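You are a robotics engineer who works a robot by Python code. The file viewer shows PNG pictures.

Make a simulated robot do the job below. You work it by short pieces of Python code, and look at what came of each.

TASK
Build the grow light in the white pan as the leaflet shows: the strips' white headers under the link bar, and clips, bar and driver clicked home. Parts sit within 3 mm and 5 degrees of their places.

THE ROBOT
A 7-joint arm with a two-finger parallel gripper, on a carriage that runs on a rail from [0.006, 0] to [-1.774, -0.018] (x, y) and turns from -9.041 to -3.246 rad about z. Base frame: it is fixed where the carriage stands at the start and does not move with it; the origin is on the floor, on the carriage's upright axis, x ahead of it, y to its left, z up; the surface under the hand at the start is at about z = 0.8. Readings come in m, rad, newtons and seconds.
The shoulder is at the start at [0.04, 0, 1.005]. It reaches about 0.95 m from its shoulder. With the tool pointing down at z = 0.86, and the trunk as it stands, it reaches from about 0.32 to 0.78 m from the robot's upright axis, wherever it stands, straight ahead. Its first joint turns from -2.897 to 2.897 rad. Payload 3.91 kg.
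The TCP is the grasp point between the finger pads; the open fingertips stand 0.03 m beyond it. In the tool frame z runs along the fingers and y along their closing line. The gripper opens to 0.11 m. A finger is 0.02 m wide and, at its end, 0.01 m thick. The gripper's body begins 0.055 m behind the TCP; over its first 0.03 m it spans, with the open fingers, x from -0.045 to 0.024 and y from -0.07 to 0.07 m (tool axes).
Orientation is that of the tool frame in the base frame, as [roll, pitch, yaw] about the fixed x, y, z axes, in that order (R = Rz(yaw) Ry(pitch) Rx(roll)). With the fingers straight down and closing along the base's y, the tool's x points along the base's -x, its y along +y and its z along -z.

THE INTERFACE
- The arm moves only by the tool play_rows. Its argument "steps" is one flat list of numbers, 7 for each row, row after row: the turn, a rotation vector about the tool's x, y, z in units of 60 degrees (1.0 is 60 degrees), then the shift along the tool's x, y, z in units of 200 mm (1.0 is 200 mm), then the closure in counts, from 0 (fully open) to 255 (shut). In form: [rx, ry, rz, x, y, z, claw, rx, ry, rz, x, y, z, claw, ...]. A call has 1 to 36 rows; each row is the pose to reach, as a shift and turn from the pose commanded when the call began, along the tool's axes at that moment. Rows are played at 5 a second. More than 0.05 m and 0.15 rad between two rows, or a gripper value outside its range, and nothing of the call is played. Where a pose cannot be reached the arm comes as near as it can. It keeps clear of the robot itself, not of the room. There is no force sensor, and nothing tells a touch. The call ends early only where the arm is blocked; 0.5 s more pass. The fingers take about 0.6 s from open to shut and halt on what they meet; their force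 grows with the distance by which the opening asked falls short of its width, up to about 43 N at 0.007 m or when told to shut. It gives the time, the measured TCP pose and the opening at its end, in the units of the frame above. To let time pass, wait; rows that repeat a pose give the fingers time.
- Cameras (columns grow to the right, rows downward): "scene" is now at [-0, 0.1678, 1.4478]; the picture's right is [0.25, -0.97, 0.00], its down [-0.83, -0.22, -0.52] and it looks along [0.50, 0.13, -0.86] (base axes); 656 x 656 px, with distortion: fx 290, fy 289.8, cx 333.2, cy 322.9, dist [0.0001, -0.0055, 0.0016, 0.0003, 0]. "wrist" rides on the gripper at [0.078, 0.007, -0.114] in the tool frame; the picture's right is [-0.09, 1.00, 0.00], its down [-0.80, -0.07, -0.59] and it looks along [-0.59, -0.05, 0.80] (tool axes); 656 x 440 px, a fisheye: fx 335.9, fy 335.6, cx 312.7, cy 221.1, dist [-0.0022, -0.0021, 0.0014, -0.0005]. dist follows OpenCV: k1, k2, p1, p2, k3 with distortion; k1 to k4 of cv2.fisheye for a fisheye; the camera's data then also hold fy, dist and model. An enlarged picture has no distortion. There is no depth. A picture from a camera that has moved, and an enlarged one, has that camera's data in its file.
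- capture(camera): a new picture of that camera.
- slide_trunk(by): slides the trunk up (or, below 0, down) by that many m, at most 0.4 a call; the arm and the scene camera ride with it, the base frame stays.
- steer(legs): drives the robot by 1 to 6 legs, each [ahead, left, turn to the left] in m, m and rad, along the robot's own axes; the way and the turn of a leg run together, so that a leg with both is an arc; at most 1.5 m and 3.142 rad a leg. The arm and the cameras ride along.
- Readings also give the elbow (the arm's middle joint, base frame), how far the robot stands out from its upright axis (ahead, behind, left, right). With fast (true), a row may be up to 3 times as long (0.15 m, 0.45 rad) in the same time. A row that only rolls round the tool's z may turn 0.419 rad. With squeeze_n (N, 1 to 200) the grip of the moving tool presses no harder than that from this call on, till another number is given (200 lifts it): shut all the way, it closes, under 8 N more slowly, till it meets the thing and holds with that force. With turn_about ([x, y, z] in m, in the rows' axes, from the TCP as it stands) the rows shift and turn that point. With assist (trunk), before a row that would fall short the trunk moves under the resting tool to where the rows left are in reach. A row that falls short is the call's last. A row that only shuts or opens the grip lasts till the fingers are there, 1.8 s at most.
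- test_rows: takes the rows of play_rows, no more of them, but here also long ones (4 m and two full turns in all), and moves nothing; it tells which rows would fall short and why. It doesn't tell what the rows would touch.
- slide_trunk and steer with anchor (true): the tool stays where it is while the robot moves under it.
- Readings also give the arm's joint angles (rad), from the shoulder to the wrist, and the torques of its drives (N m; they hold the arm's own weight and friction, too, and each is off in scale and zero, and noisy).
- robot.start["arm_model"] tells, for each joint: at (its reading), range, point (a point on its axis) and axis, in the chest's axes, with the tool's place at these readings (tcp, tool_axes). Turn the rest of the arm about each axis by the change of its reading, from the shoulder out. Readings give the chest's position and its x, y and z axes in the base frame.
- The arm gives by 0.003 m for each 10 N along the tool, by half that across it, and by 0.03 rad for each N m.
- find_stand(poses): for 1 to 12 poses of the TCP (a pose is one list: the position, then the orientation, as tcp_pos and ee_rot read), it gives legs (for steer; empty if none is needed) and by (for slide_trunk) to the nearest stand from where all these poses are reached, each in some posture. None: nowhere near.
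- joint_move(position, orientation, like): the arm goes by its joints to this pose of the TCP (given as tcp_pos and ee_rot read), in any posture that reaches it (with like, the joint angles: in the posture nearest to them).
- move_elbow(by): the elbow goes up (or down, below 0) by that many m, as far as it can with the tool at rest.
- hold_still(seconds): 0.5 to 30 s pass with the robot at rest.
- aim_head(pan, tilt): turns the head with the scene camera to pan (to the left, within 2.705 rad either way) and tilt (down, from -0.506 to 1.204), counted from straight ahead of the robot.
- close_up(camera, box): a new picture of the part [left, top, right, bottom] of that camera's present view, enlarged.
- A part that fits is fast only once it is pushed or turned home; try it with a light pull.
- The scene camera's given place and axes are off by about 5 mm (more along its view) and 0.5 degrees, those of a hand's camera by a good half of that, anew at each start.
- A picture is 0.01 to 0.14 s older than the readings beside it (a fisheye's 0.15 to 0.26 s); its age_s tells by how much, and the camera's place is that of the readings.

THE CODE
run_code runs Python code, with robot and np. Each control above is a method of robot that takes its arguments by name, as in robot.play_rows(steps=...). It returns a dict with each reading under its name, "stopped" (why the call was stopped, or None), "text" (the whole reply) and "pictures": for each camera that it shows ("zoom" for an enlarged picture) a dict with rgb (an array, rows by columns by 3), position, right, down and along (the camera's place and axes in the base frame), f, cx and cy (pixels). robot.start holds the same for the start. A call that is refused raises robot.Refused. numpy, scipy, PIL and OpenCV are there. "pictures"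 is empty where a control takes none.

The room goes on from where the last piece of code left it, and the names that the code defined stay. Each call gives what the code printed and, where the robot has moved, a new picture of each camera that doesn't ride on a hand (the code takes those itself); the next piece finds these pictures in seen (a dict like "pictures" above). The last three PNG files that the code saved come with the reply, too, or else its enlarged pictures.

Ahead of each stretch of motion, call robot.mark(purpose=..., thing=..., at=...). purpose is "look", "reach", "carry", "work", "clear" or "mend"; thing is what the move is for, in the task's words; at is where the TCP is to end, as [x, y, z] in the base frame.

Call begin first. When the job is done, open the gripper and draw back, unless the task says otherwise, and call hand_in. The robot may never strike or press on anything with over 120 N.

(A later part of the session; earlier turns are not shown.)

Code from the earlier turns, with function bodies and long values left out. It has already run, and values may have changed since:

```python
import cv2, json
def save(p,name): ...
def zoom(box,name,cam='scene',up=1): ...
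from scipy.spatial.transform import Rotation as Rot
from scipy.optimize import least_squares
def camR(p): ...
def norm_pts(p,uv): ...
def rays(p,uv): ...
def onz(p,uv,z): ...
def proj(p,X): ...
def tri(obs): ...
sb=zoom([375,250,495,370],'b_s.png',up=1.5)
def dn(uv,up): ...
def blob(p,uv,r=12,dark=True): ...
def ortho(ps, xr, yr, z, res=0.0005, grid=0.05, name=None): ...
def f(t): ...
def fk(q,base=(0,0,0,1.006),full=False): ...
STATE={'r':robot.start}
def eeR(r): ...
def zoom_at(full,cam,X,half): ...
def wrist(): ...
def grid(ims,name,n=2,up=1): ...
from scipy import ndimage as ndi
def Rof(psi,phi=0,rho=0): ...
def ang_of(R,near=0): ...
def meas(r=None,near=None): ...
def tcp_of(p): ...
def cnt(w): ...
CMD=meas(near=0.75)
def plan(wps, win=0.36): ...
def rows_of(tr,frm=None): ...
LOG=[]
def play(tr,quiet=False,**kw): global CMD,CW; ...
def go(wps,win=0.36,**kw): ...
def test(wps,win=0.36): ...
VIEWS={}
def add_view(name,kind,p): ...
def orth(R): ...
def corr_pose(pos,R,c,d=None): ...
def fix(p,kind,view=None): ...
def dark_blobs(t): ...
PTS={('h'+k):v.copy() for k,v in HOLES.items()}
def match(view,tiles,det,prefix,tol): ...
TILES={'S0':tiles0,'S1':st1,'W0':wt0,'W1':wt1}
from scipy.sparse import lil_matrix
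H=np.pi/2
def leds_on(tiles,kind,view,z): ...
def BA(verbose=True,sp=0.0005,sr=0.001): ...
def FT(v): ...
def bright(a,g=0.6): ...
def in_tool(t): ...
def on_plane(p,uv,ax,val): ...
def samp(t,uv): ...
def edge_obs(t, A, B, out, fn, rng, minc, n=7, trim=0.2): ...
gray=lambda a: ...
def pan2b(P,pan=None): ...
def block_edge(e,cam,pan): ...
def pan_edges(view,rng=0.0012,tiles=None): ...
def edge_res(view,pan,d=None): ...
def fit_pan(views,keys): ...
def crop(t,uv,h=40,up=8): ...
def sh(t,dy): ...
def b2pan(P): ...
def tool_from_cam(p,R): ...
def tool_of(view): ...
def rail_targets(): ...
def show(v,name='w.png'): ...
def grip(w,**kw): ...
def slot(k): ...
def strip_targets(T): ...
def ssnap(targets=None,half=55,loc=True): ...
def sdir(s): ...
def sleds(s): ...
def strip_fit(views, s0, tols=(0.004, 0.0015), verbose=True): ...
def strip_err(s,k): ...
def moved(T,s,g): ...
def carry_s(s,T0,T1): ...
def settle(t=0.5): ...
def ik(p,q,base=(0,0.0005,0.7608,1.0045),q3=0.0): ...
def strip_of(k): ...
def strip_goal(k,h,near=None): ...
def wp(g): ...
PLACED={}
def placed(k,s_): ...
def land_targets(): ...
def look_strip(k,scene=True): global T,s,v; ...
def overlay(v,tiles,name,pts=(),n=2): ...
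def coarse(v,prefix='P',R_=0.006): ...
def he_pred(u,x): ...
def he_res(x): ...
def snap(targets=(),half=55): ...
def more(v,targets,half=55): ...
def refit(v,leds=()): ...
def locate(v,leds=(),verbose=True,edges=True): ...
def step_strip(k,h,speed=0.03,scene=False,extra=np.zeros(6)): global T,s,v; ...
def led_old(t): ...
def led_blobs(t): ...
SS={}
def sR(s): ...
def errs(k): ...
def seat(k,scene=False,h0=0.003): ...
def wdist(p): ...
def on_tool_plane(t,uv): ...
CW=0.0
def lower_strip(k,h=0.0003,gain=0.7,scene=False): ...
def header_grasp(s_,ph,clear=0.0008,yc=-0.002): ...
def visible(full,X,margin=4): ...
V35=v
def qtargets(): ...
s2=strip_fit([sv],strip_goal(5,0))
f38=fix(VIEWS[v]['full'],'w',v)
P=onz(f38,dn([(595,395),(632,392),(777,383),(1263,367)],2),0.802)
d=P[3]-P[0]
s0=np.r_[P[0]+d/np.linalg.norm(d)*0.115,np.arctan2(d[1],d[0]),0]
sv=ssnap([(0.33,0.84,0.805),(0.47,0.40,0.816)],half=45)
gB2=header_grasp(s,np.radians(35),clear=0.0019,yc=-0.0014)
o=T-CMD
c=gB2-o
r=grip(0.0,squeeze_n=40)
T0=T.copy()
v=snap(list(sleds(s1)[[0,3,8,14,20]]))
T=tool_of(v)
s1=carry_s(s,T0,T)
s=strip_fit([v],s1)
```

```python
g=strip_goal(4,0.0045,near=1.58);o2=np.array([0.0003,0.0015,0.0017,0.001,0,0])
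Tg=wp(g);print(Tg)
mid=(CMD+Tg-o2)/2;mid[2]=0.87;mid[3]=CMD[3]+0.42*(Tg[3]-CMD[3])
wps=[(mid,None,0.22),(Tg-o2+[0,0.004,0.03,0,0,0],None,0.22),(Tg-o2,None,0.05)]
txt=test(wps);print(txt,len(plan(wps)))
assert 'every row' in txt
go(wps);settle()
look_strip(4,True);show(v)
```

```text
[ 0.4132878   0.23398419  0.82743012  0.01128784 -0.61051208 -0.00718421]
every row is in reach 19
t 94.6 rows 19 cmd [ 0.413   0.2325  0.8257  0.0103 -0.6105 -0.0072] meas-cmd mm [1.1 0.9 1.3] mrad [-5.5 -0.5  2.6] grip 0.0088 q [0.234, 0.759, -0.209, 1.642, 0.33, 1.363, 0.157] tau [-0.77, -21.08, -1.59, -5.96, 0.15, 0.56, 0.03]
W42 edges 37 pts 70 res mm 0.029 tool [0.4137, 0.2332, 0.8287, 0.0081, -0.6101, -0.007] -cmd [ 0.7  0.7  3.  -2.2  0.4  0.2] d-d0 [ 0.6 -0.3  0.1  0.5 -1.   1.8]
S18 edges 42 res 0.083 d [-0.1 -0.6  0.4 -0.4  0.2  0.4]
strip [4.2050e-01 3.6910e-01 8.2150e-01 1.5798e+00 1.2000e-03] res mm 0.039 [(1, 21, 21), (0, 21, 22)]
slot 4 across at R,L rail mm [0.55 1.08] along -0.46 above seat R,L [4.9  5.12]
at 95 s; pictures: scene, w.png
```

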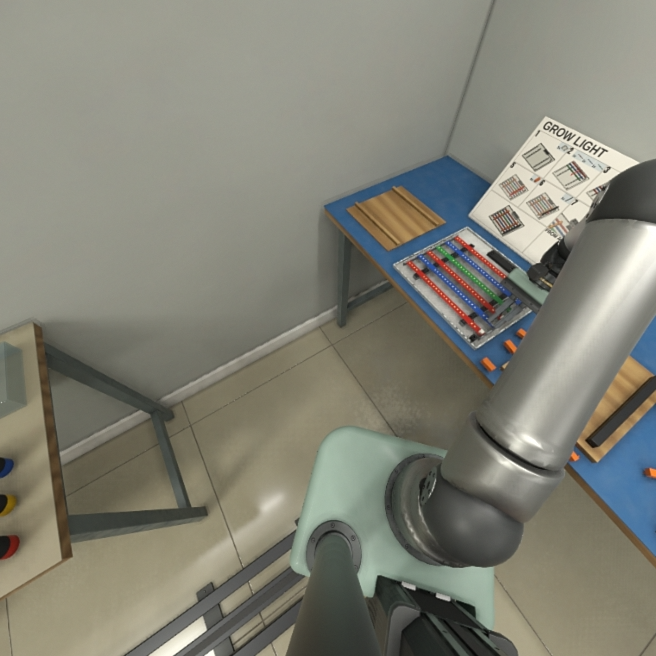

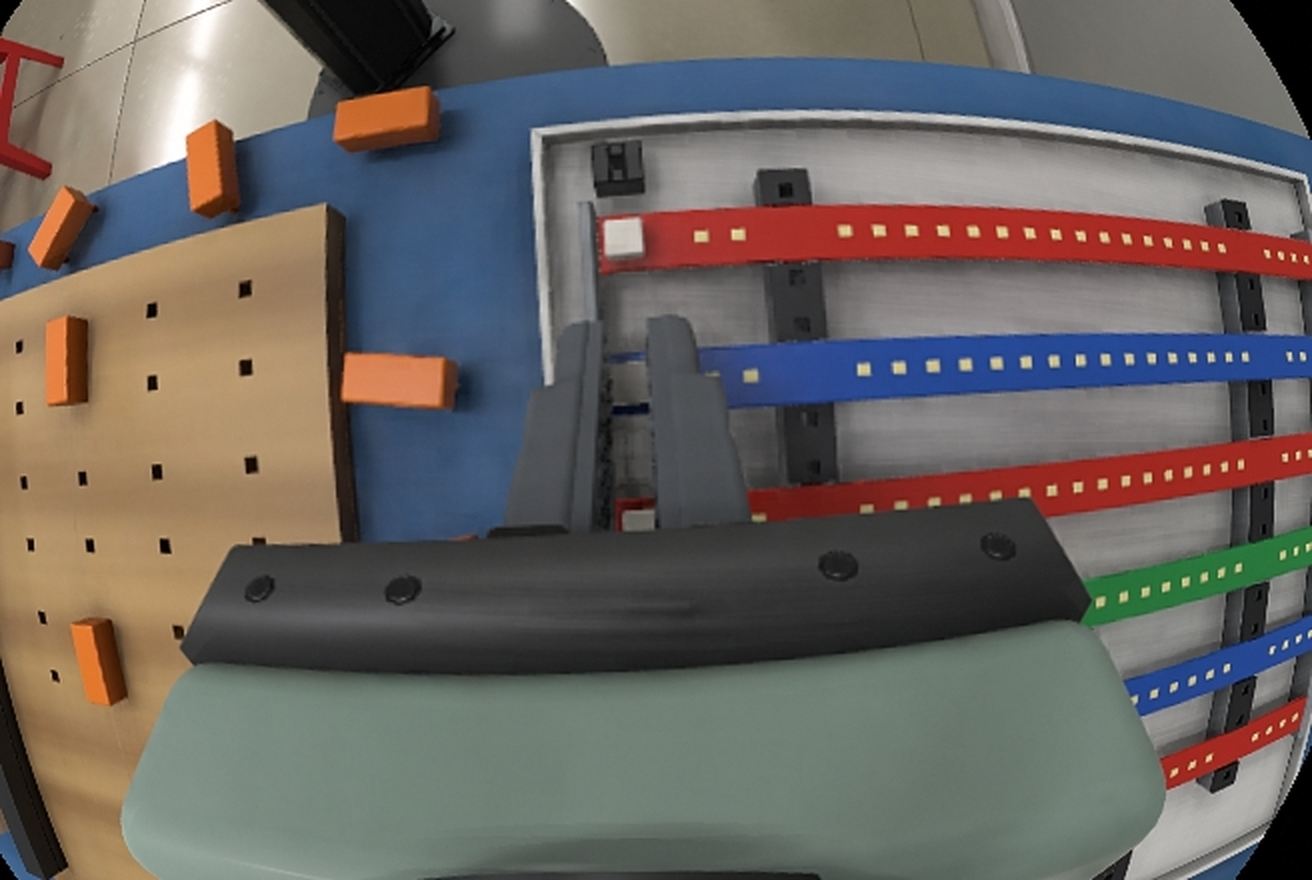

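```python
V42=v
more(v,[(0.335,0.163,0.82),(0.337,0.095,0.82),(0.34,0.012,0.82),(0.415,0.167,0.82),(0.395,0.03,0.82),(0.505,0.03,0.82),(0.40,0.09,0.814)])
T1=moved(T,s,strip_goal(4,0.0004));d=T1-T;d[3:]*=0.8;d[1]-=0.0006
d1=d.copy();d1[2]+=0.0024
play([np.r_[CMD+d1,CW],np.r_[CMD+(d+d1)/2,CW],np.r_[CMD+d,CW]]);settle();look_strip(4,True);show(v)
```

```text
t 96.1 rows 3 cmd [ 0.4126  0.2323  0.8213  0.0126 -0.6105 -0.0082] meas-cmd mm [0.8 1.1 1.7] mrad [0.3 0.5 7.7] grip 0.0088 q [0.234, 0.766, -0.206, 1.644, 0.33, 1.354, 0.148] tau [-0.49, -20.33, -1.34, -5.33, 0.1, 0.5, 0.06]
W43 edges 34 pts 64 res mm 0.035 tool [0.4129, 0.2338, 0.8243, 0.0159, -0.609, -0.0018] -cmd [0.4 1.5 3.  3.3 1.5 6.3] d-d0 [-0.7 -0.2  0.4  0.4 -1.7 -0.2]
S19 edges 48 res 0.066 d [-0.3 -0.6  0.4 -0.5  0.1  0.4]
strip [0.4187 0.3698 0.8179 1.5875 0.008 ] res mm 0.050 [(1, 21, 21), (0, 21, 22)]
slot 4 across at R,L rail mm [-0.52 -1.38] along 0.23 above seat R,L [0.73 2.17]
at 97 s; pictures: scene, w.png
```

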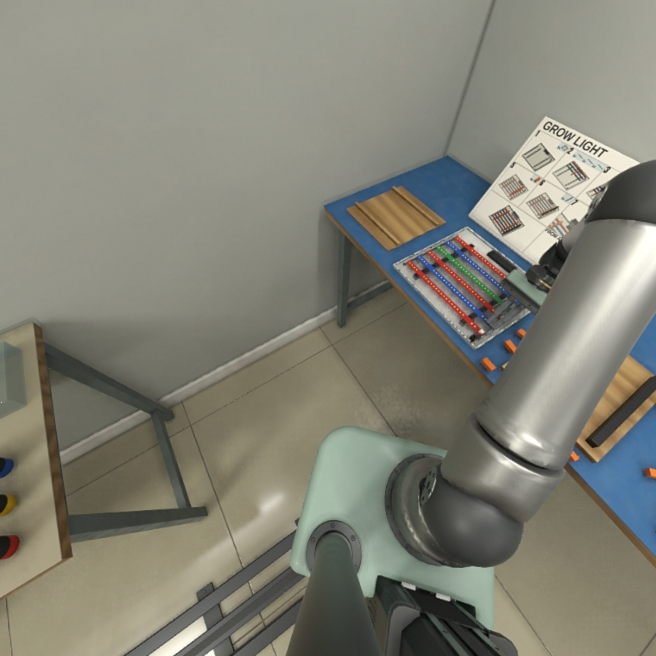

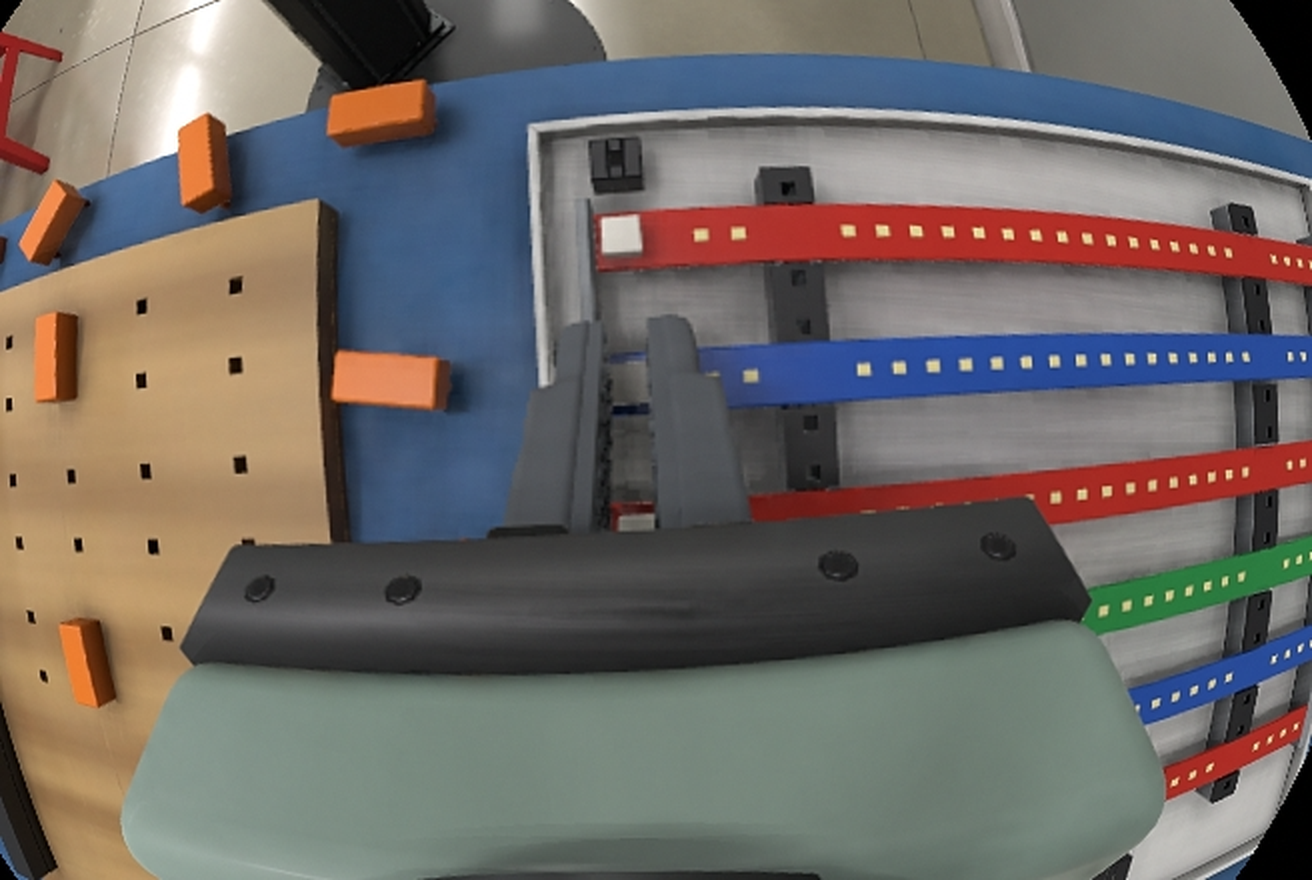

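```python
play([np.r_[CMD+[0.0001,0,0,-0.004,0,0],CW],np.r_[CMD+[0.0002,-0.0002,-0.0003,-0.008,0,0],CW]]);settle();look_strip(4,True);show(v)
```

```text
t 97.2 rows 2 cmd [ 0.4128  0.2321  0.821   0.0046 -0.6105 -0.0082] meas-cmd mm [1.2 0.6 2.2] mrad [ 1.5  3.5 -3. ] grip 0.0088 q [0.23, 0.766, -0.209, 1.646, 0.33, 1.351, 0.159] tau [-0.61, -20.03, -1.76, -5.38, -0.09, 0.55, 0.07]
W44 edges 35 pts 66 res mm 0.036 tool [0.4129, 0.2338, 0.8234, 0.0077, -0.6069, -0.0111] -cmd [ 0.2  1.7  2.4  3.   3.6 -3. ] d-d0 [-0.2 -1.1  0.7 -0.1 -1.4  1.7]
S20 edges 48 res 0.082 d [-0.2 -0.5  0.5 -0.6  0.2  0.5]
strip [4.1970e-01 3.6970e-01 8.1630e-01 1.5806e+00 1.1000e-03] res mm 0.054 [(1, 21, 21), (1, 21, 21)]
slot 4 across at R,L rail mm [-0.17  0.22] along 0.15 above seat R,L [-0.35 -0.15]
at 98 s; pictures: scene, w.png
```

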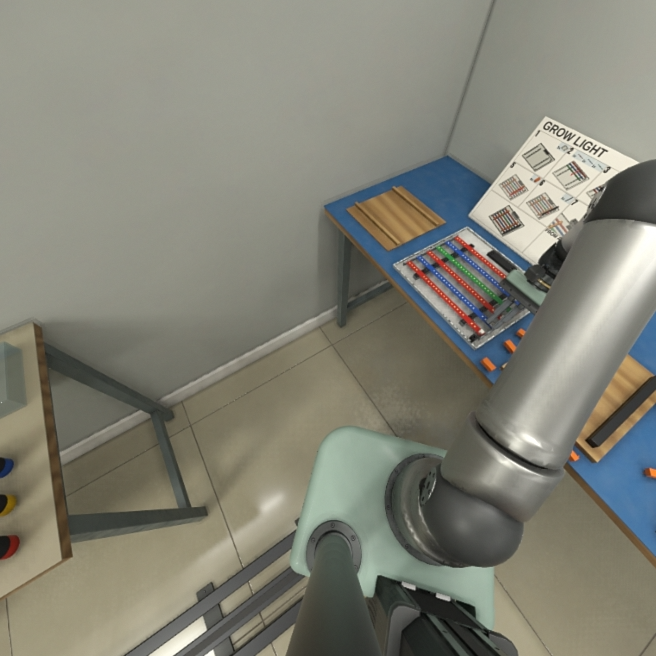

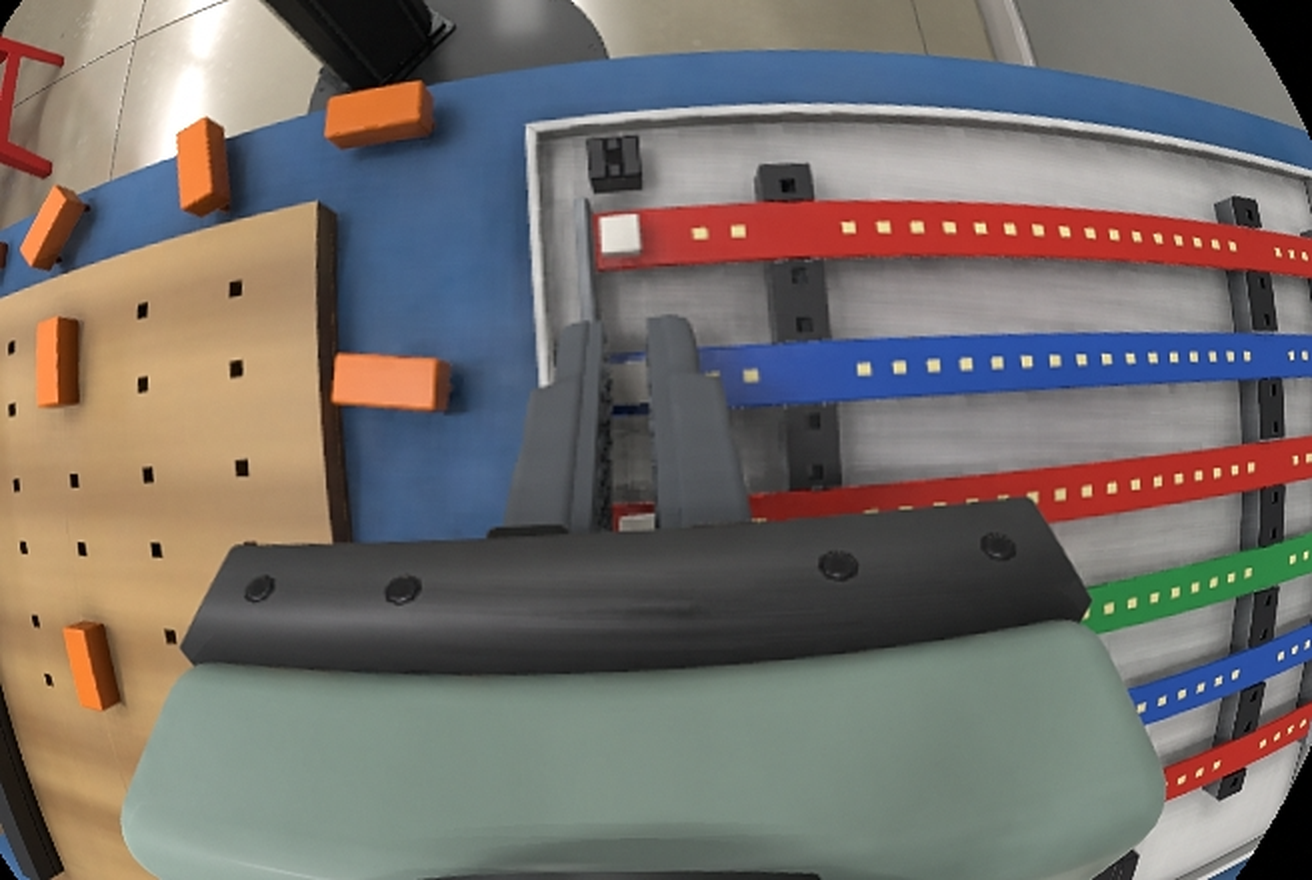

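```python
s4=s.copy();placed(4,s4)
def orange_edges(t):
    a=cv2.GaussianBlur(t['rgb'].astype(np.float32),(0,0),0.7);R_,G_,B_=a[...,0],a[...,1],a[...,2]
    gr=G_/(R_+1);br=B_/(R_+1)
    m=(gr>0.30)&(gr<0.66)&(br<0.50)&(R_>45)&(G_-B_>0.08*R_)
    m=ndi.binary_fill_holes(ndi.binary_opening(m,iterations=2))
    cs,_=cv2.findContours(m.astype(np.uint8),cv2.RETR_EXTERNAL,cv2.CHAIN_APPROX_NONE);out=[]
    sm=cv2.GaussianBlur(m.astype(np.float32),(0,0),2.5);gy,gx=np.gradient(sm)
    for c in cs:
        c=c[:,0,:]
        if len(c)<40: continue
        c=c[(c.min(1)>6)&(c.max(1)<649)][::3]
        if not len(c): continue
        n=-np.c_[gx[c[:,1],c[:,0]],gy[c[:,1],c[:,0]]];n/=np.linalg.norm(n,axis=1,keepdims=True)+1e-9
        k=np.arange(-3,4.01,0.5);uv=(c[:,None,:]+k[None,:,None]*n[:,None,:]).astype(np.float32)
        pr=cv2.remap(t['rgb'].astype(np.float32),uv[...,0],uv[...,1],cv2.INTER_LINEAR)
        ci,co=pr[:,:2].mean(1),pr[:,-2:].mean(1);dd=ci-co
        al=np.clip(((pr-co[:,None])*dd[:,None]).sum(2)/((dd**2).sum(1)[:,None]+1),0,1)
        e=-3.25+al.sum(1)*0.5;ok=np.linalg.norm(dd,axis=1)>22
        out.append((c+n*e[:,None])[ok])
    return np.vstack(out) if out else np.zeros((0,2))
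CM=dict(L=0.031,W=0.014,H=0.014,r=0.001,pr=0.0017,pl=0.010,tip=0.002)
def clip_sdf(P,cm):
    # clip frame: x along its length, z up, origin at the body's centre
    q=np.abs(P)-(np.array([cm['L'],cm['W'],cm['H']])/2-cm['r'])
    d=np.linalg.norm(np.maximum(q,0),axis=-1)+np.minimum(q.max(-1),0)-cm['r']
    z0=-cm['H']/2-cm['pl']+cm['pr'];rad=np.hypot(np.abs(P[...,0])-0.0125,P[...,1])
    dp=np.hypot(rad,np.minimum(P[...,2]-z0,0)+np.maximum(P[...,2],0))-cm['pr']
    return np.minimum(d,dp)
def ray_dist(O,D,c,R,cm,sdf=clip_sdf,span=0.024):
    o=(O-c)@R;d=D@R;t0=-(o*d).sum(1)
    k=np.linspace(-span,span,49);v_=sdf(o[:,None]+(t0[:,None]+k)[...,None]*d[:,None],cm);t1=t0+k[v_.argmin(1)]
    for w in (span/24,span/144):
        k=np.linspace(-w,w,13);v_=sdf(o[:,None]+(t1[:,None]+k)[...,None]*d[:,None],cm);t1=t1+k[v_.argmin(1)]
    return v_.min(1)
OEC={}
def clip_rays(views,c,rad=0.024,best=True):
    O=[];D=[];Wt=[]
    for vv in views:
        cand=[]
        for t in FT(vv):
            dep=(c-t['position'])@t['along']
            if dep<0.03: continue
            u=proj(t,c);m=min(u.min(),(655-u).min())*dep/t['f']
            if m>0: cand.append((min(m,0.02)*1000+t['f']*1e-4,t))
        if not cand: continue
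        t=max(cand,key=lambda a:a[0])[1];key=id(t['rgb'])
        if key not in OEC or OEC[key][0] is not t['rgb']: OEC[key]=(t['rgb'],orange_edges(t))
        E=OEC[key][1]
        if not len(E): continue
        d=rays(t,E);ok=np.linalg.norm(np.cross(c-t['position'],d),axis=1)<rad
        if ok.sum()<15: continue
        d=d[ok];d=d[::max(1,len(d)//150)]
        O.append(np.tile(t['position'],(len(d),1)));D.append(d);Wt.append(np.full(len(d),1/max(np.linalg.norm(c-t['position'])*0.0005,0.0001)))
    return np.vstack(O),np.vstack(D),np.concatenate(Wt),len(O)
def cR(x): return Rot.from_euler('ZYX',x[3:6]).as_matrix()
def clip_fit(views,x0,sig=(.005,.005,.003,.2,.03,.05),cm=None,verbose=True,name=''):
    cm=cm or CM;x0=np.array(x0,float);O,D,Wt,nv=clip_rays(views,x0[:3]);x=x0.copy()
    for sc_ in (8,2.5,1):
        def f(x):
            e=ray_dist(O,D,x[:3],cR(x),cm)*Wt/sc_
            return np.r_[np.sign(e)*np.sqrt(2*np.log1p(e**2/2))*0.4,(x-x0)/np.array(sig)]
        x=least_squares(f,x,x_scale=[.001]*3+[.05]*3,diff_step=None,max_nfev=20).x
    e=ray_dist(O,D,x[:3],cR(x),cm)
    if verbose: print(name,'clip',x.round(4).tolist(),'views',nv,'inl %.2f med %.3f'%(np.mean(abs(e*Wt)<2),np.median(abs(e))*1000))
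    return x
D2=np.radians
CL={'A':[0.334,0.162,0.816,D2(90),0,0],'B':[0.336,0.094,0.816,D2(13),0,0],'C':[0.339,0.010,0.816,D2(-45),0,0],
'D':[0.415,0.167,0.816,D2(84),0,0],'E':[0.469,0.170,0.816,D2(98),0,0],'F':[0.675,0.097,0.816,D2(82),0,0],'G':[0.440,-0.171,0.816,D2(-47),0,0],
'H':[0.396,0.0295,0.821,D2(0.7),0,0],'I':[0.506,0.031,0.821,D2(0.7),0,0],
'S1':[0.612,0.170,0.807,D2(-5),0,-H],'S2':[0.671,0.035,0.807,D2(57),0,H],'S3':[0.337,-0.059,0.807,D2(84),0,-H]}
CV=['S0','S1','W0','W1',V35,V42]
for k in CL: CL[k]=clip_fit(CV,CL[k],name=k)
```

```text
A clip [0.3338, 0.164, 0.8134, 1.5374, 0.0055, 0.1301] views 5 inl 0.54 med 0.272
B clip [0.3362, 0.0966, 0.8141, 0.2144, 0.0048, -0.2488] views 5 inl 0.66 med 0.173
C clip [0.3391, 0.013, 0.8156, -0.7702, 0.0207, 0.0628] views 5 inl 0.48 med 0.641
D clip [0.4155, 0.1661, 0.8179, 1.4429, 0.0044, 0.008] views 6 inl 0.19 med 1.095
E clip [0.4692, 0.1729, 0.8137, 1.7364, 0.0114, -0.123] views 4 inl 0.87 med 0.207
F clip [0.6753, 0.0996, 0.8121, 1.4012, -0.0146, 0.0001] views 2 inl 0.68 med 0.132
G clip [0.4412, -0.1697, 0.8121, -0.8107, -0.0516, 0.0558] views 2 inl 0.92 med 0.096
H clip [0.3952, 0.0309, 0.8195, 0.0129, 0.0051, -0.0375] views 6 inl 0.70 med 0.217
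I clip [0.5051, 0.0324, 0.8193, 0.0086, 0.0097, -0.0416] views 5 inl 0.70 med 0.231
S1 clip [0.608, 0.1715, 0.8066, -0.0525, 0.0101, -1.525] views 2 inl 0.59 med 0.421
S2 clip [0.6626, 0.039, 0.8071, 1.0015, -0.026, 1.5195] views 3 inl 0.50 med 0.601
S3 clip [0.3333, -0.0563, 0.8081, 1.3137, -0.0059, -1.4814] views 3 inl 0.31 med 0.937
at 98 s; pictures: none, as the robot has not moved
```

```python
ks=list(CL);RY={k:clip_rays(CV,CL[k][:3],rad=0.023) for k in ks};dk=['L','W','H','r','pr','pl']
def joint(x,sc_):
    cm=dict(CM);cm.update(zip(dk,x[:6]));out=[]
    for i,k in enumerate(ks):
        p=x[6+6*i:12+6*i];O,D,Wt,_=RY[k];e=ray_dist(O[::2],D[::2],p[:3],cR(p),cm)*Wt[::2]/sc_
        out.append(np.sign(e)*np.sqrt(2*np.log1p(e**2/2)))
    return np.concatenate(out)
n_=[len(RY[k][0][::2]) for k in ks];SP=lil_matrix((sum(n_),6+6*len(ks)));SP[:,:6]=1
for i in range(len(ks)): SP[sum(n_[:i]):sum(n_[:i+1]),6+6*i:12+6*i]=1
x=np.r_[[CM[k] for k in dk],np.concatenate([CL[k] for k in ks])]
for sc_ in (8,3,1.2):
    x=least_squares(joint,x,args=(sc_,),jac_sparsity=SP,x_scale=[.001]*6+([.001]*3+[.05]*3)*len(ks),max_nfev=25).x
CM.update(zip(dk,x[:6]));print({k:round(v*1000,2) for k,v in CM.items()})
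for i,k in enumerate(ks): CL[k]=clip_fit(CV,x[6+6*i:12+6*i],name=k)
```

```text
{'L': np.float64(30.42), 'W': np.float64(12.9), 'H': np.float64(11.6), 'r': np.float64(-19.55), 'pr': np.float64(0.64), 'pl': np.float64(45.35), 'tip': 2.0}
A clip [0.3337, 0.1641, 0.8147, 1.541, 0.0114, 0.139] views 5 inl 0.80 med 0.155
B clip [0.3363, 0.097, 0.8148, 0.2208, -0.0054, -0.0263] views 5 inl 0.89 med 0.086
C clip [0.3392, 0.0135, 0.8148, -0.7459, 0.0017, -0.035] views 5 inl 0.80 med 0.087
D clip [0.4153, 0.166, 0.8165, 1.421, 0.0543, -0.0852] views 6 inl 0.47 med 0.423
E clip [0.4689, 0.1729, 0.8145, 1.7288, 0.0334, 0.0421] views 4 inl 0.99 med 0.050
F clip [0.6727, 0.0998, 0.8158, 1.395, -0.0063, -0.0655] views 2 inl 1.00 med 0.059
G clip [0.4406, -0.1696, 0.8143, -0.8058, 0.0159, -0.0457] views 2 inl 0.99 med 0.051
H clip [0.3952, 0.031, 0.8208, 0.0249, -0.0014, 0.0171] views 6 inl 0.88 med 0.141
I clip [0.5049, 0.0325, 0.8204, 0.0198, 0.0078, 0.0179] views 5 inl 0.94 med 0.157
S1 clip [0.6077, 0.1715, 0.8069, -0.1343, -0.0045, -1.5429] views 2 inl 0.91 med 0.094
S2 clip [0.6636, 0.0387, 0.8073, 1.0787, -0.1126, 1.4781] views 3 inl 0.80 med 0.148
S3 clip [0.3336, -0.0562, 0.8081, 1.3996, 0.0068, -1.5075] views 3 inl 0.62 med 0.322
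at 98 s; pictures: none, as the robot has not moved
```

```python
CM.update(r=0.001,pr=0.0016,pl=0.0095,L=0.031,W=0.013,H=0.012)
dk=['L','W','H','r','pr','pl']
x=np.r_[[CM[k] for k in dk],np.concatenate([CL[k] for k in ks])]
lo=np.full(len(x),-np.inf);hi=-lo;lo[3:6]=[0.0005,0.001,0.007];hi[3:6]=[0.002,0.0022,0.012]
for sc_ in (3,1.2):
    x=least_squares(joint,x,args=(sc_,),jac_sparsity=SP,x_scale=[.001]*6+([.001]*3+[.05]*3)*len(ks),max_nfev=25,bounds=(lo,hi)).x
CM.update(zip(dk,x[:6]));print({k:round(float(v)*1000,2) for k,v in CM.items()})
for i,k in enumerate(ks): CL[k]=x[6+6*i:12+6*i];print(k,CL[k].round(4))
def draw_clip(vv,x,size=330,half=0.026):
    c=x[:3];best=None
    for t in FT(vv):
        dep=(c-t['position'])@t['along']
        if dep<0.03: continue
        u=proj(t,c);m=min(u.min(),(655-u).min())*dep/t['f'];sc_=min(m,0.02)*1000+t['f']*1e-4
        if best is None or sc_>best[0]: best=(sc_,t,u,dep)
    _,t,u,dep=best;k=size/2/(half*t['f']/dep)
    M=np.array([[k,0,size/2-k*u[0]],[0,k,size/2-k*u[1]]]);im=cv2.warpAffine(bright(t['rgb'],0.8),M,(size,size),flags=cv2.INTER_CUBIC)
    g_=np.stack(np.meshgrid(np.arange(size),np.arange(size)),-1)[::2,::2].reshape(-1,2);uv=(g_-M[:,2])/k
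    d=rays(t,uv);e=ray_dist(np.tile(t['position'],(len(d),1)),d,c,cR(x),CM).reshape(size//2,size//2)
    e=cv2.resize(e.astype(np.float32),(size,size),interpolation=cv2.INTER_LINEAR);e=np.roll(e,(-1,-1),(0,1))
    cs,_=cv2.findContours((e<0).astype(np.uint8),cv2.RETR_LIST,cv2.CHAIN_APPROX_NONE);cv2.drawContours(im,cs,-1,(0,255,0),1)
    return im
grid([draw_clip(a,CL[b]) for a,b in [('S0','S1'),('W0','S3'),('W1','S2'),('S0','S3'),(V42,'A'),(V35,'A'),('W0','A'),('W1','A'),(V42,'D'),('W0','D'),('W1','D'),('S0','D'),(V42,'B'),(V42,'C'),('S0','C'),(V42,'H')]],'a.png',n=4)
```

```text
{'L': 30.59, 'W': 13.38, 'H': 11.7, 'r': 0.5, 'pr': 1.0, 'pl': 9.22, 'tip': 2.0}
A [0.3339 0.164  0.8145 1.5405 0.007  0.1044]
B [ 3.363e-01  9.710e-02  8.148e-01  2.206e-01 -5.000e-04 -9.300e-03]
C [ 0.3392  0.0135  0.8149 -0.7455 -0.0009  0.0063]
D [ 0.4153  0.1659  0.8158  1.4232  0.0935 -0.0499]
E [0.469  0.1729 0.8144 1.7333 0.018  0.0208]
F [ 0.6738  0.0998  0.8147  1.4034 -0.0139 -0.0983]
G [ 0.4406 -0.1696  0.8143 -0.8062  0.0013 -0.0097]
H [0.3952 0.0309 0.8207 0.0183 0.0026 0.0024]
I [ 0.5049  0.0324  0.8204  0.0161  0.0118 -0.0073]
S1 [ 6.0770e-01  1.7140e-01  8.0700e-01 -1.3630e-01  1.4000e-03 -1.5536e+00]
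S2 [ 0.6639  0.0386  0.8069  1.0797 -0.1124  1.5077]
S3 [ 0.3336 -0.0562  0.8083  1.4053  0.0292 -1.5012]
at 98 s; pictures: a.png
```

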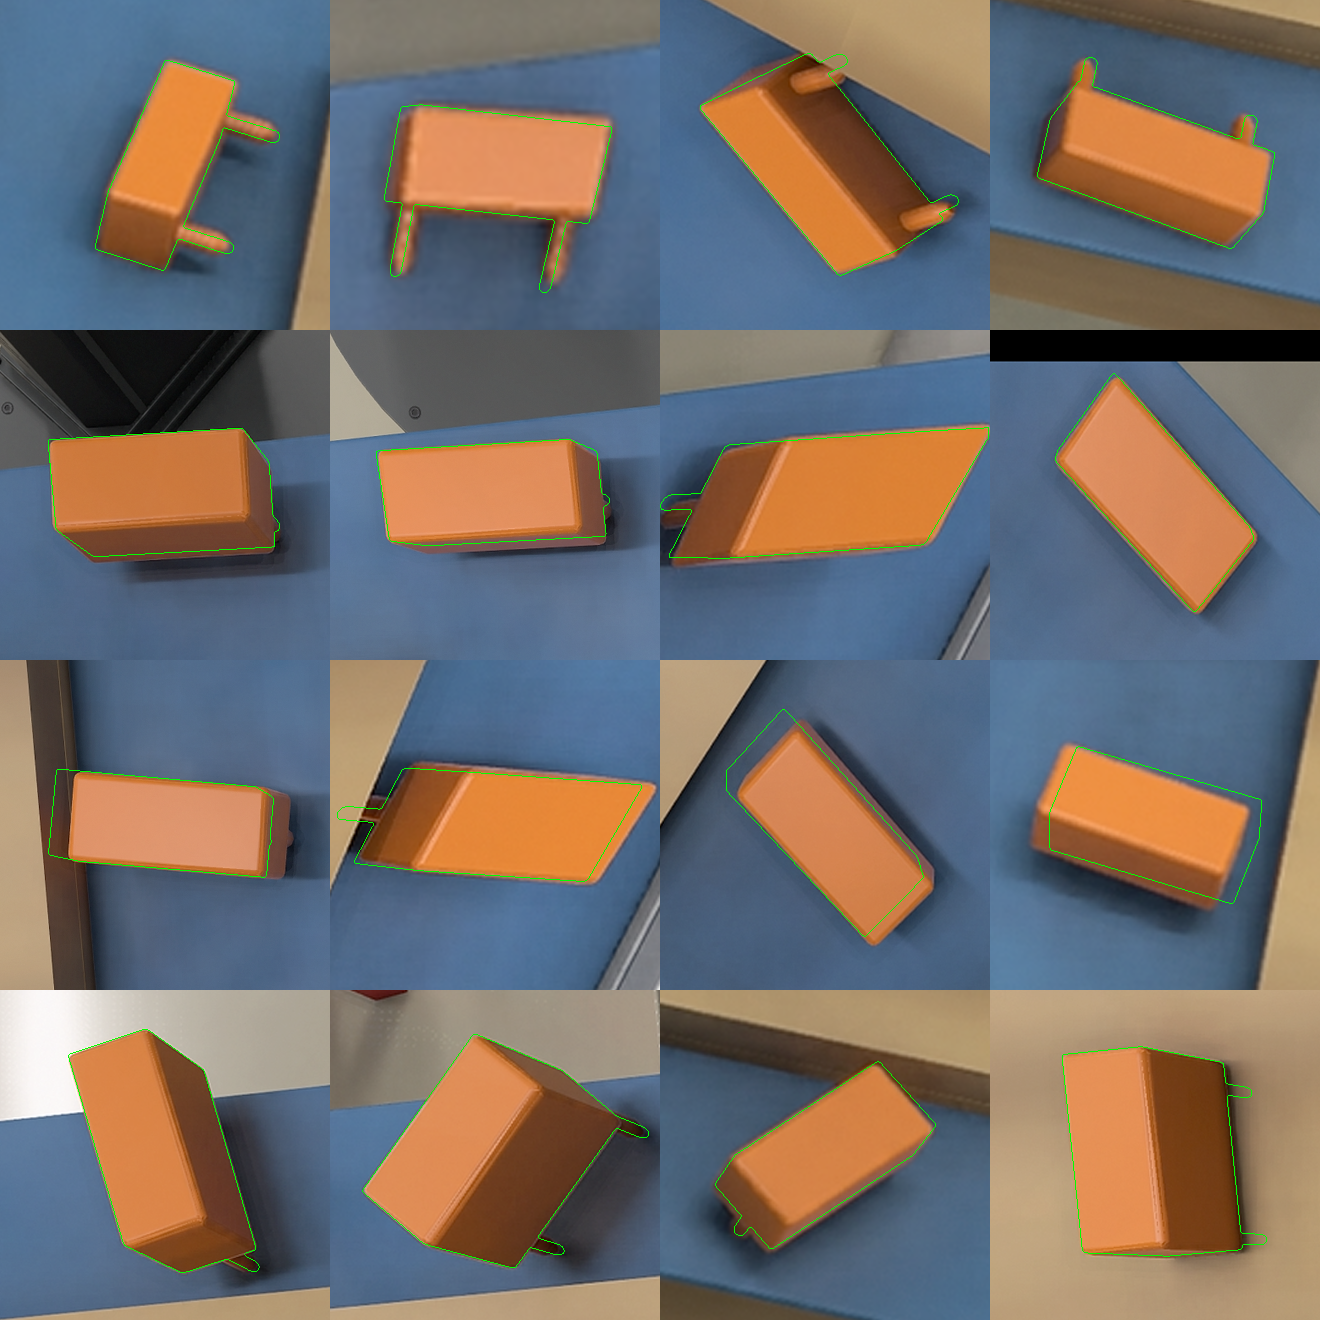

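```python
CM.update(L=0.031,W=0.014,H=0.012,r=0.001,pr=0.0015,pl=0.009)
def sil_points(cam,c,R,cm,pegs=True,ns=5):
    o=(cam-c)@R;hb=np.array([cm['L'],cm['W'],cm['H']])/2-cm['r'];out=[]
    for ax in range(3):
        a,b=[(1,2),(0,2),(0,1)][ax];e=np.eye(3)[ax]
        for sa in(-1,1):
            for sb in(-1,1):
                n_=ns*2-1 if hb[ax]>0.01 else 3
                for k in np.linspace(-0.8,0.8,n_)*(1 if n_>3 else 0.75):
                    p=np.zeros(3);p[ax]=k*hb[ax];p[a]=sa*hb[a];p[b]=sb*hb[b]
                    n=np.cross(e,p-o);n/=np.linalg.norm(n)
                    if n[a]*sa<0 and n[b]*sb<0: n=-n
                    if n[a]*sa>=0 and n[b]*sb>=0: out.append((p+n*cm['r'],n,e))
    if pegs:
        e=np.array([0,0,1.])
        for sx in(-1,1):
            for zz in(0.002,0.0035,0.005,0.0062):
                p=np.array([sx*0.0125,0,-cm['H']/2-zz]);n=np.cross(e,p-o);n/=np.linalg.norm(n)
                for sg in(-1,1): out.append((p+sg*n*cm['pr'],sg*n,e))
    P,N,E=[np.array(a) for a in zip(*out)]
    d=P+N*0.0005-o;d/=np.linalg.norm(d,axis=1,keepdims=True)
    ok=ray_dist(np.tile(o,(len(d),1)),d,np.zeros(3),np.eye(3),cm,span=max(0.024,cm['L']*0.6),sdf=cm.get('sdf',clip_sdf))>0.0003
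    return P[ok]@R.T+c,N[ok]@R.T,E[ok]@R.T
def hand_blocks(cam,P,T_,w,pad=0.001):
    R=Rof(*T_[3:]);o=(cam-T_[:3])@R;Q=(P-T_[:3])@R;hit=np.zeros(len(P),bool)
    B=[((-0.01,s*w/2,-0.03),(0.01,s*(w/2+0.0105),0.0)) for s in(-1,1)]+[((-0.0115,s*w/2,-0.085),(0.0115,s*(w/2+0.015),-0.028)) for s in(-1,1)]+[((-0.045,-0.07,-0.13),(0.025,0.07,-0.083))]
    for a,b in B:
        lo=np.minimum(a,b)-pad;hi=np.maximum(a,b)+pad;d=Q-o+1e-12
        t0=(lo-o)/d;t1=(hi-o)/d;tn=np.minimum(t0,t1).max(1);tf=np.maximum(t0,t1).min(1)
        hit|=(tn<tf)&(tn<1.0)&(tf>0)
    return hit
def sil_obs(vv,c,R,cm,rng,pegs=True,mode='orange'):
    tiles=FT(vv);V=VIEWS[vv]
    if not tiles: return []
    cam=tiles[0]['position'];P,N,E=sil_points(cam,c,R,cm,pegs)
    if V['kind']=='w':
        ok=~hand_blocks(cam,P,tool_of(vv),V.get('gw',0.11));P,N,E=P[ok],N[ok],E[ok]
    out=[]
    for p,n,e in zip(P,N,E):
        for t in tiles[::-1]:
            dep=(p-cam)@t['along']
            if dep<0.03: continue
            u=proj(t,p);px=t['f']/dep;R_=max(rng*px,2.5)
            if u.min()<R_+8 or u.max()>647-R_: continue
            d=proj(t,p+e*0.0005)-u;L_=np.linalg.norm(d)
            if L_<0.15*0.0005*px: break
            nn=np.array([-d[1],d[0]])/L_
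            if nn@(proj(t,p+n*0.0005)-u)<0: nn=-nn
            k=np.arange(-np.ceil(R_)-4,np.ceil(R_)+4.01,0.5)
            pr=samp(t,u+np.linspace(-1.2,1.2,5)[:,None,None]*d+k[None,:,None]*nn).mean(0)
            pr=ndi.gaussian_filter1d(pr,1.2,axis=0)
            if mode=='orange':
                ch=pr/(pr.sum(1,keepdims=True)+25);g_=np.linalg.norm(ch[8:]-ch[:-8],axis=1)
                ins=pr[:-8];g_=g_*((ins[:,0]>1.25*ins[:,1])&(ins[:,0]>1.2*ins[:,2])&(ins[:,1]>0.3*ins[:,0]))
                thr=0.05
            else:
                lg=np.log(pr+12);g_=np.linalg.norm(lg[8:]-lg[:-8],axis=1);thr=0.3
                if mode=='dark': g_=g_*(lg[8:].mean(1)>lg[:-8].mean(1))
            j=g_[4:-4].argmax()+8
            if g_[j-4]<thr: break
            ci,co=pr[j-6],pr[j+6];dd=ci-co
            if np.linalg.norm(dd)<12: break
            al=np.clip((pr[j-6:j+7]-co)@dd/(dd@dd),0,1);ed=k[j-6]-0.25+al.sum()*0.5
            out.append((cam,rays(t,u+nn*ed)[0],1/max(0.7/px,0.00008)));break
    return out
def obj_fit(views,x0,sig=(.005,.005,.003,.2,.03,.05),cm=None,rngs=(0.0025,0.001,0.0005),pegs=True,verbose=True,name='',mode='orange',prior=None,Rf=None):
    cm=cm or CM;x0=np.array(x0,float);x=x0.copy();xp=x0 if prior is None else np.array(prior,float);Rf=Rf or cR
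    sdf=cm.get('sdf',clip_sdf);span=max(0.024,cm['L']*0.6)
    for rng in rngs:
        per=[sil_obs(vv,x[:3],Rf(x),cm,rng,pegs,mode) for vv in views];ob=sum(per,[])
        if len(ob)<6: print(name,'too few edges');return None
        O,D,Wt=[np.array(a) for a in zip(*ob)]
        for sc_ in (rng/0.0003,1):
            def f(x):
                e=ray_dist(O,D,x[:3],Rf(x),cm,sdf=sdf,span=span)*Wt/sc_
                return np.r_[np.sign(e)*np.sqrt(2*np.log1p(e**2/2))*0.7,(x-xp)/np.array(sig)]
            r_=least_squares(f,x,x_scale=[.001]*3+[.05]*3,max_nfev=15);x=r_.x
    e=ray_dist(O,D,x[:3],Rf(x),cm,sdf=sdf,span=span);obj_fit.last=(O,D,Wt);obj_fit.inl=np.mean(abs(e*Wt)<2.5)
    if verbose: print(name,x.round(4).tolist(),'n',[len(a) for a in per],'inl %.2f med %.3f'%(obj_fit.inl,np.median(abs(e))*1000),'sd',(np.sqrt(np.diag(np.linalg.inv(r_.jac.T@r_.jac)))*1000).round(1).tolist())
    return x
VIEWS[V35]['gw']=VIEWS[V42]['gw']=0.0088
CL['D']=np.array([0.415,0.169,0.8146,1.44,0,0]);CL['S3']=np.array([0.3335,-0.0575,0.807,1.45,0,-H]);CL['S2']=np.array([0.6636,0.0385,0.807,1.0,0,H])
OBS={}
for k in CL:
    x0=CL[k].copy();x0[4]=0;x0[5]=np.round(x0[5]/H)*H
    CL[k]=obj_fit(CV,x0,name=k,pegs=k not in 'HI');OBS[k]=obj_fit.last
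```

```text
A [0.3342, 0.164, 0.8143, 1.5402, 0.0082, 0.017] n [30, 4, 34, 24, 30, 31] inl 0.97 med 0.113 sd [0.0, 0.1, 0.1, 3.2, 7.9, 5.6]
B [0.3363, 0.0971, 0.8148, 0.2128, 0.0075, -0.0547] n [31, 28, 29, 0, 31, 32] inl 0.94 med 0.168 sd [0.0, 0.0, 0.1, 5.0, 7.3, 10.4]
C [0.3391, 0.0135, 0.8148, -0.7487, 0.0033, 0.0332] n [31, 10, 30, 0, 33, 37] inl 0.99 med 0.063 sd [0.0, 0.1, 0.0, 4.3, 5.2, 8.1]
D [0.4156, 0.1684, 0.8139, 1.4218, -0.0088, -0.0036] n [30, 29, 33, 30, 13, 29] inl 0.90 med 0.103 sd [0.0, 0.1, 0.1, 2.4, 10.2, 5.0]
E [0.469, 0.1729, 0.8143, 1.7324, 0.0101, -0.0223] n [29, 28, 33, 30, 0, 0] inl 1.00 med 0.085 sd [0.1, 0.1, 0.2, 6.3, 10.9, 12.0]
F [0.6741, 0.0998, 0.8145, 1.3985, -0.0075, 0.0398] n [32, 9, 0, 19, 0, 0] inl 1.00 med 0.116 sd [1.1, 0.2, 1.1, 15.9, 12.5, 40.6]
G [0.4406, -0.1697, 0.8142, -0.8008, 0.0084, 0.0126] n [34, 0, 30, 0, 0, 0] inl 1.00 med 0.066 sd [0.1, 0.1, 0.4, 5.0, 20.5, 9.3]
H [0.3951, 0.031, 0.8207, 0.0124, 0.0046, 0.0437] n [28, 29, 30, 18, 28, 28] inl 0.87 med 0.227 sd [0.0, 0.0, 0.1, 5.0, 6.4, 15.2]
I [0.5047, 0.0325, 0.82, 0.0097, 0.008, -0.0306] n [29, 29, 29, 29, 0, 2] inl 0.92 med 0.076 sd [0.1, 0.0, 0.1, 4.4, 10.3, 11.5]
S1 [0.6077, 0.1714, 0.807, -0.1252, 0.0079, -1.5544] n [42, 0, 34, 0, 0, 0] inl 1.00 med 0.084 sd [0.2, 0.1, 0.2, 9.8, 9.5, 15.5]
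S2 [0.6637, 0.0384, 0.8069, 0.9653, -0.003, 1.5595] n [32, 4, 0, 34, 0, 0] inl 0.99 med 0.126 sd [0.7, 0.2, 0.8, 13.5, 15.5, 31.4]
S3 [0.3338, -0.056, 0.8079, 1.4426, -0.0129, -1.5638] n [37, 0, 44, 0, 15, 31] inl 0.84 med 0.171 sd [0.1, 0.1, 0.1, 5.3, 6.5, 8.9]
at 98 s; pictures: none, as the robot has not moved
```

```python
ks=['A','C','E','F','G','I','S1','S2','D'];dk=['L','W','H','r','pr']
def joint(x):
    cm=dict(CM);cm.update(zip(dk,x[:5]));out=[]
    for i,k in enumerate(ks):
        p=x[5+6*i:11+6*i];O,D,Wt=OBS[k];out.append(ray_dist(O,D,p[:3],cR(p),cm)*Wt)
    return np.concatenate(out)
n_=[len(OBS[k][0]) for k in ks];SP=lil_matrix((sum(n_),5+6*len(ks)));SP[:,:5]=1
for i in range(len(ks)): SP[sum(n_[:i]):sum(n_[:i+1]),5+6*i:11+6*i]=1
x=np.r_[[CM[k] for k in dk],np.concatenate([CL[k] for k in ks])]
x=least_squares(joint,x,jac_sparsity=SP,x_scale=[.001]*5+([.001]*3+[.05]*3)*len(ks),loss='soft_l1',max_nfev=30).x
print(dict(zip(dk,(x[:5]*1000).round(2))))
grid([draw_clip(a,CL[b],size=440,half=0.022) for a,b in [('S0','S1'),('W0','S3'),('W1','S2'),(V42,'C'),(V42,'B'),(V35,'S3')]],'a.png',n=3)
for k in ['S3','B','H']:
    for vv in CV:
        ob=sil_obs(vv,CL[k][:3],cR(CL[k]),CM,0.001)
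        if ob:
            O,D,Wt=[np.array(a) for a in zip(*ob)];print(k,vv,np.percentile(ray_dist(O,D,CL[k][:3],cR(CL[k]),CM)*1000,[10,50,90]).round(2))
```

```text
{'L': np.float64(30.73), 'W': np.float64(13.77), 'H': np.float64(11.86), 'r': np.float64(0.88), 'pr': np.float64(1.5)}
S3 S0 [-0.51 -0.1   0.21]
S3 W0 [-0.76 -0.06  0.1 ]
S3 W35 [-0.34  0.04  0.24]
S3 W42 [-0.59 -0.08  0.28]
B S0 [-0.34 -0.21  0.49]
B S1 [-1.25 -0.32 -0.09]
B W0 [-0.32 -0.16  0.04]
B W35 [-0.17 -0.06 -0.  ]
B W42 [-0.2  -0.06  0.05]
H S0 [-0.6  -0.3   0.46]
H S1 [-0.65 -0.4   0.45]
H W0 [-0.42 -0.09  0.12]
H W1 [-0.52 -0.22  0.23]
H W35 [-0.26 -0.04  0.05]
H W42 [-0.68 -0.23  0.04]
at 98 s; pictures: a.png
```

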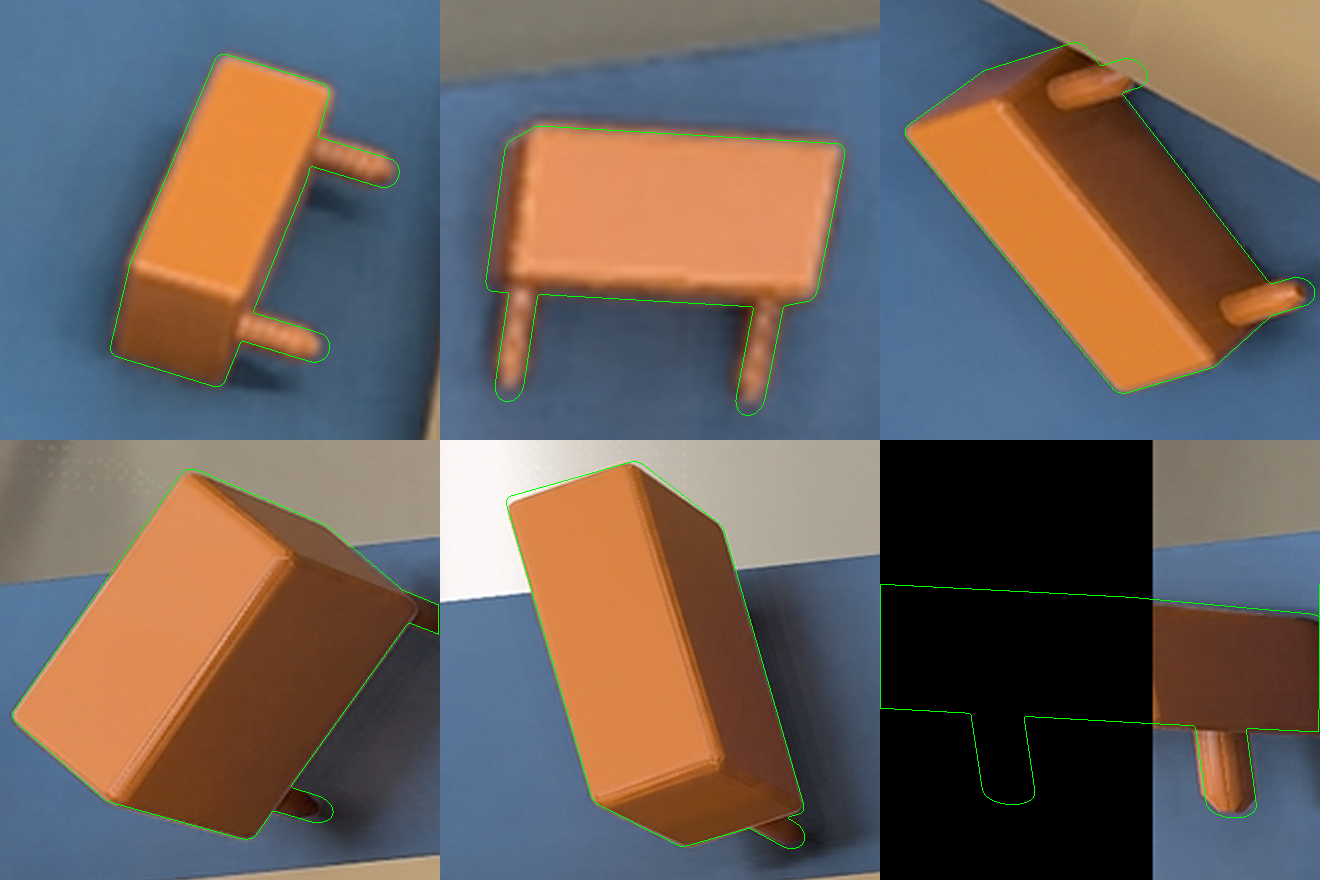

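```python
CM.update(L=0.0308,W=0.0138,H=0.0119,r=0.0009,pl=0.0084)
tb=fix(sb,'s','S0')
print('board corners',onz(tb,dn([(167,59),(859,182),(868,908),(41,730)],1.5),0.8143).round(4))
HK=[k for k in PTS if k.startswith('h')]
_snap=snap
def snap(targets=(),half=55):
    v_=_snap(targets,half);VIEWS[v_]['gw']=STATE['r']['grip_width'];return v_
def marks(c,n=7):
    P=np.array([PTS[k] for k in HK]+[X for k in PLACED for X in sleds(PLACED[k])[[0,3,7,11,15,17,20]]])
    return P[np.linalg.norm(P-c,axis=1).argsort()]
def look(targets,ntiles=9,verbose=True):
    v_=snap(targets);full=VIEWS[v_]['full'];P=[X for X in marks(CMD[:3]) if visible(full,X,10)]
    if P:
        U=proj(full,np.array(P));cen=np.linalg.norm((U-[313,150])*[1,1],axis=1);keep=[i for i in range(len(P)) if cen[i]<300] or list(range(len(P)));done=[proj(full,np.array(X,float)) for X in targets[:1]]
        for _ in range(ntiles):
            dmin=[min([np.linalg.norm(U[i]-d) for d in done]+[130])-0.15*cen[i] for i in keep];i=keep[int(np.argmax(dmin))]
            if done and min(np.linalg.norm(U[i]-d) for d in done)<35: break
            done.append(U[i]);TILES[v_].append(zoom_at(full,'wrist',P[i],55))
    return v_,locate(v_,('P','h'),verbose=verbose)
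def clip_grasp(x,near=0.0):
    psi=x[3]+np.pi*np.round((near-x[3])/np.pi)
    return np.array([x[0],x[1],x[2]-0.0016,psi,0,0])
OFFN=np.array([0.0005,0.0008,0.0015,0,0,0])
gD=clip_grasp(CL['D'],near=1.0);print(gD)
c=gD-OFFN
robot.mark(purpose='clear',thing='blue strip',at=list(tcp_of(CMD+[0,0,0.035,0,0,0])))
play([np.r_[CMD,0.012],np.r_[CMD+[0,0,0.001,0,0,0],0.022]],quiet=True)
wps=[(CMD+[0,0,0.035,0,0,0],None,0.1),(c+[0,0,0.04,0,0,0],0.028,0.2),(c+[0,0,0.018,0,0,0],None,0.08)]
txt=test(wps);assert 'every row' in txt,txt
robot.mark(purpose='reach',thing='clip',at=list(tcp_of(gD)))
go(wps);settle()
v,T=look([CL['D'][:3]]);show(v)
xc=obj_fit([v],CL['D'],sig=(.005,.005,.0003,.1,.01,.01),name='D')
sv=ssnap();s2=strip_fit([sv],strip_goal(4,0));strip_err(s2,4)
```

```text
board corners [[ 0.6376  0.1478  0.8143]
 [ 0.6409 -0.0918  0.8143]
 [ 0.3612 -0.0949  0.8143]
 [ 0.3581  0.1443  0.8143]]
[0.4156006  0.16838872 0.81227034 1.4217884  0.         0.        ]
t 102.0 rows 16 cmd [0.4151 0.1676 0.8288 1.4218 0.     0.    ] meas-cmd mm [1.1 1.6 1. ] mrad [ 0.8 -3.  -3.6] grip 0.0275 q [0.419, 0.389, 0.012, 2.161, -0.016, 0.592, -1.056] tau [-1.2, -15.31, -0.55, -5.27, -0.07, -0.09, 0.09]
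W45 edges 0 pts 11 res mm 0.009 tool [0.4159, 0.1682, 0.8298, 1.4213, -0.0043, -0.0034] -cmd [ 0.8  0.6  1.  -0.4 -4.3 -3.4] d-d0 [ 1.2  0.4  0.6  0.2 -0.7  0.7]
D [0.4154, 0.1684, 0.8142, 1.4185, -0.0079, -0.0029] n [29] inl 1.00 med 0.060 sd [0.1, 0.1, 0.2, 3.5, 9.6, 8.0]
S21 edges 56 res 0.090 d [-0.3 -0.3  0.7 -1.3 -0.1  0.7]
strip [ 0.4193  0.3695  0.8165  1.5812 -0.    ] res mm 0.014 [(0, 21, 22)]
slot 4 across at R,L rail mm [-0.48 -0.2 ] along -0.07 above seat R,L [-0.03 -0.03]
at 103 s; pictures: scene, w.png
```

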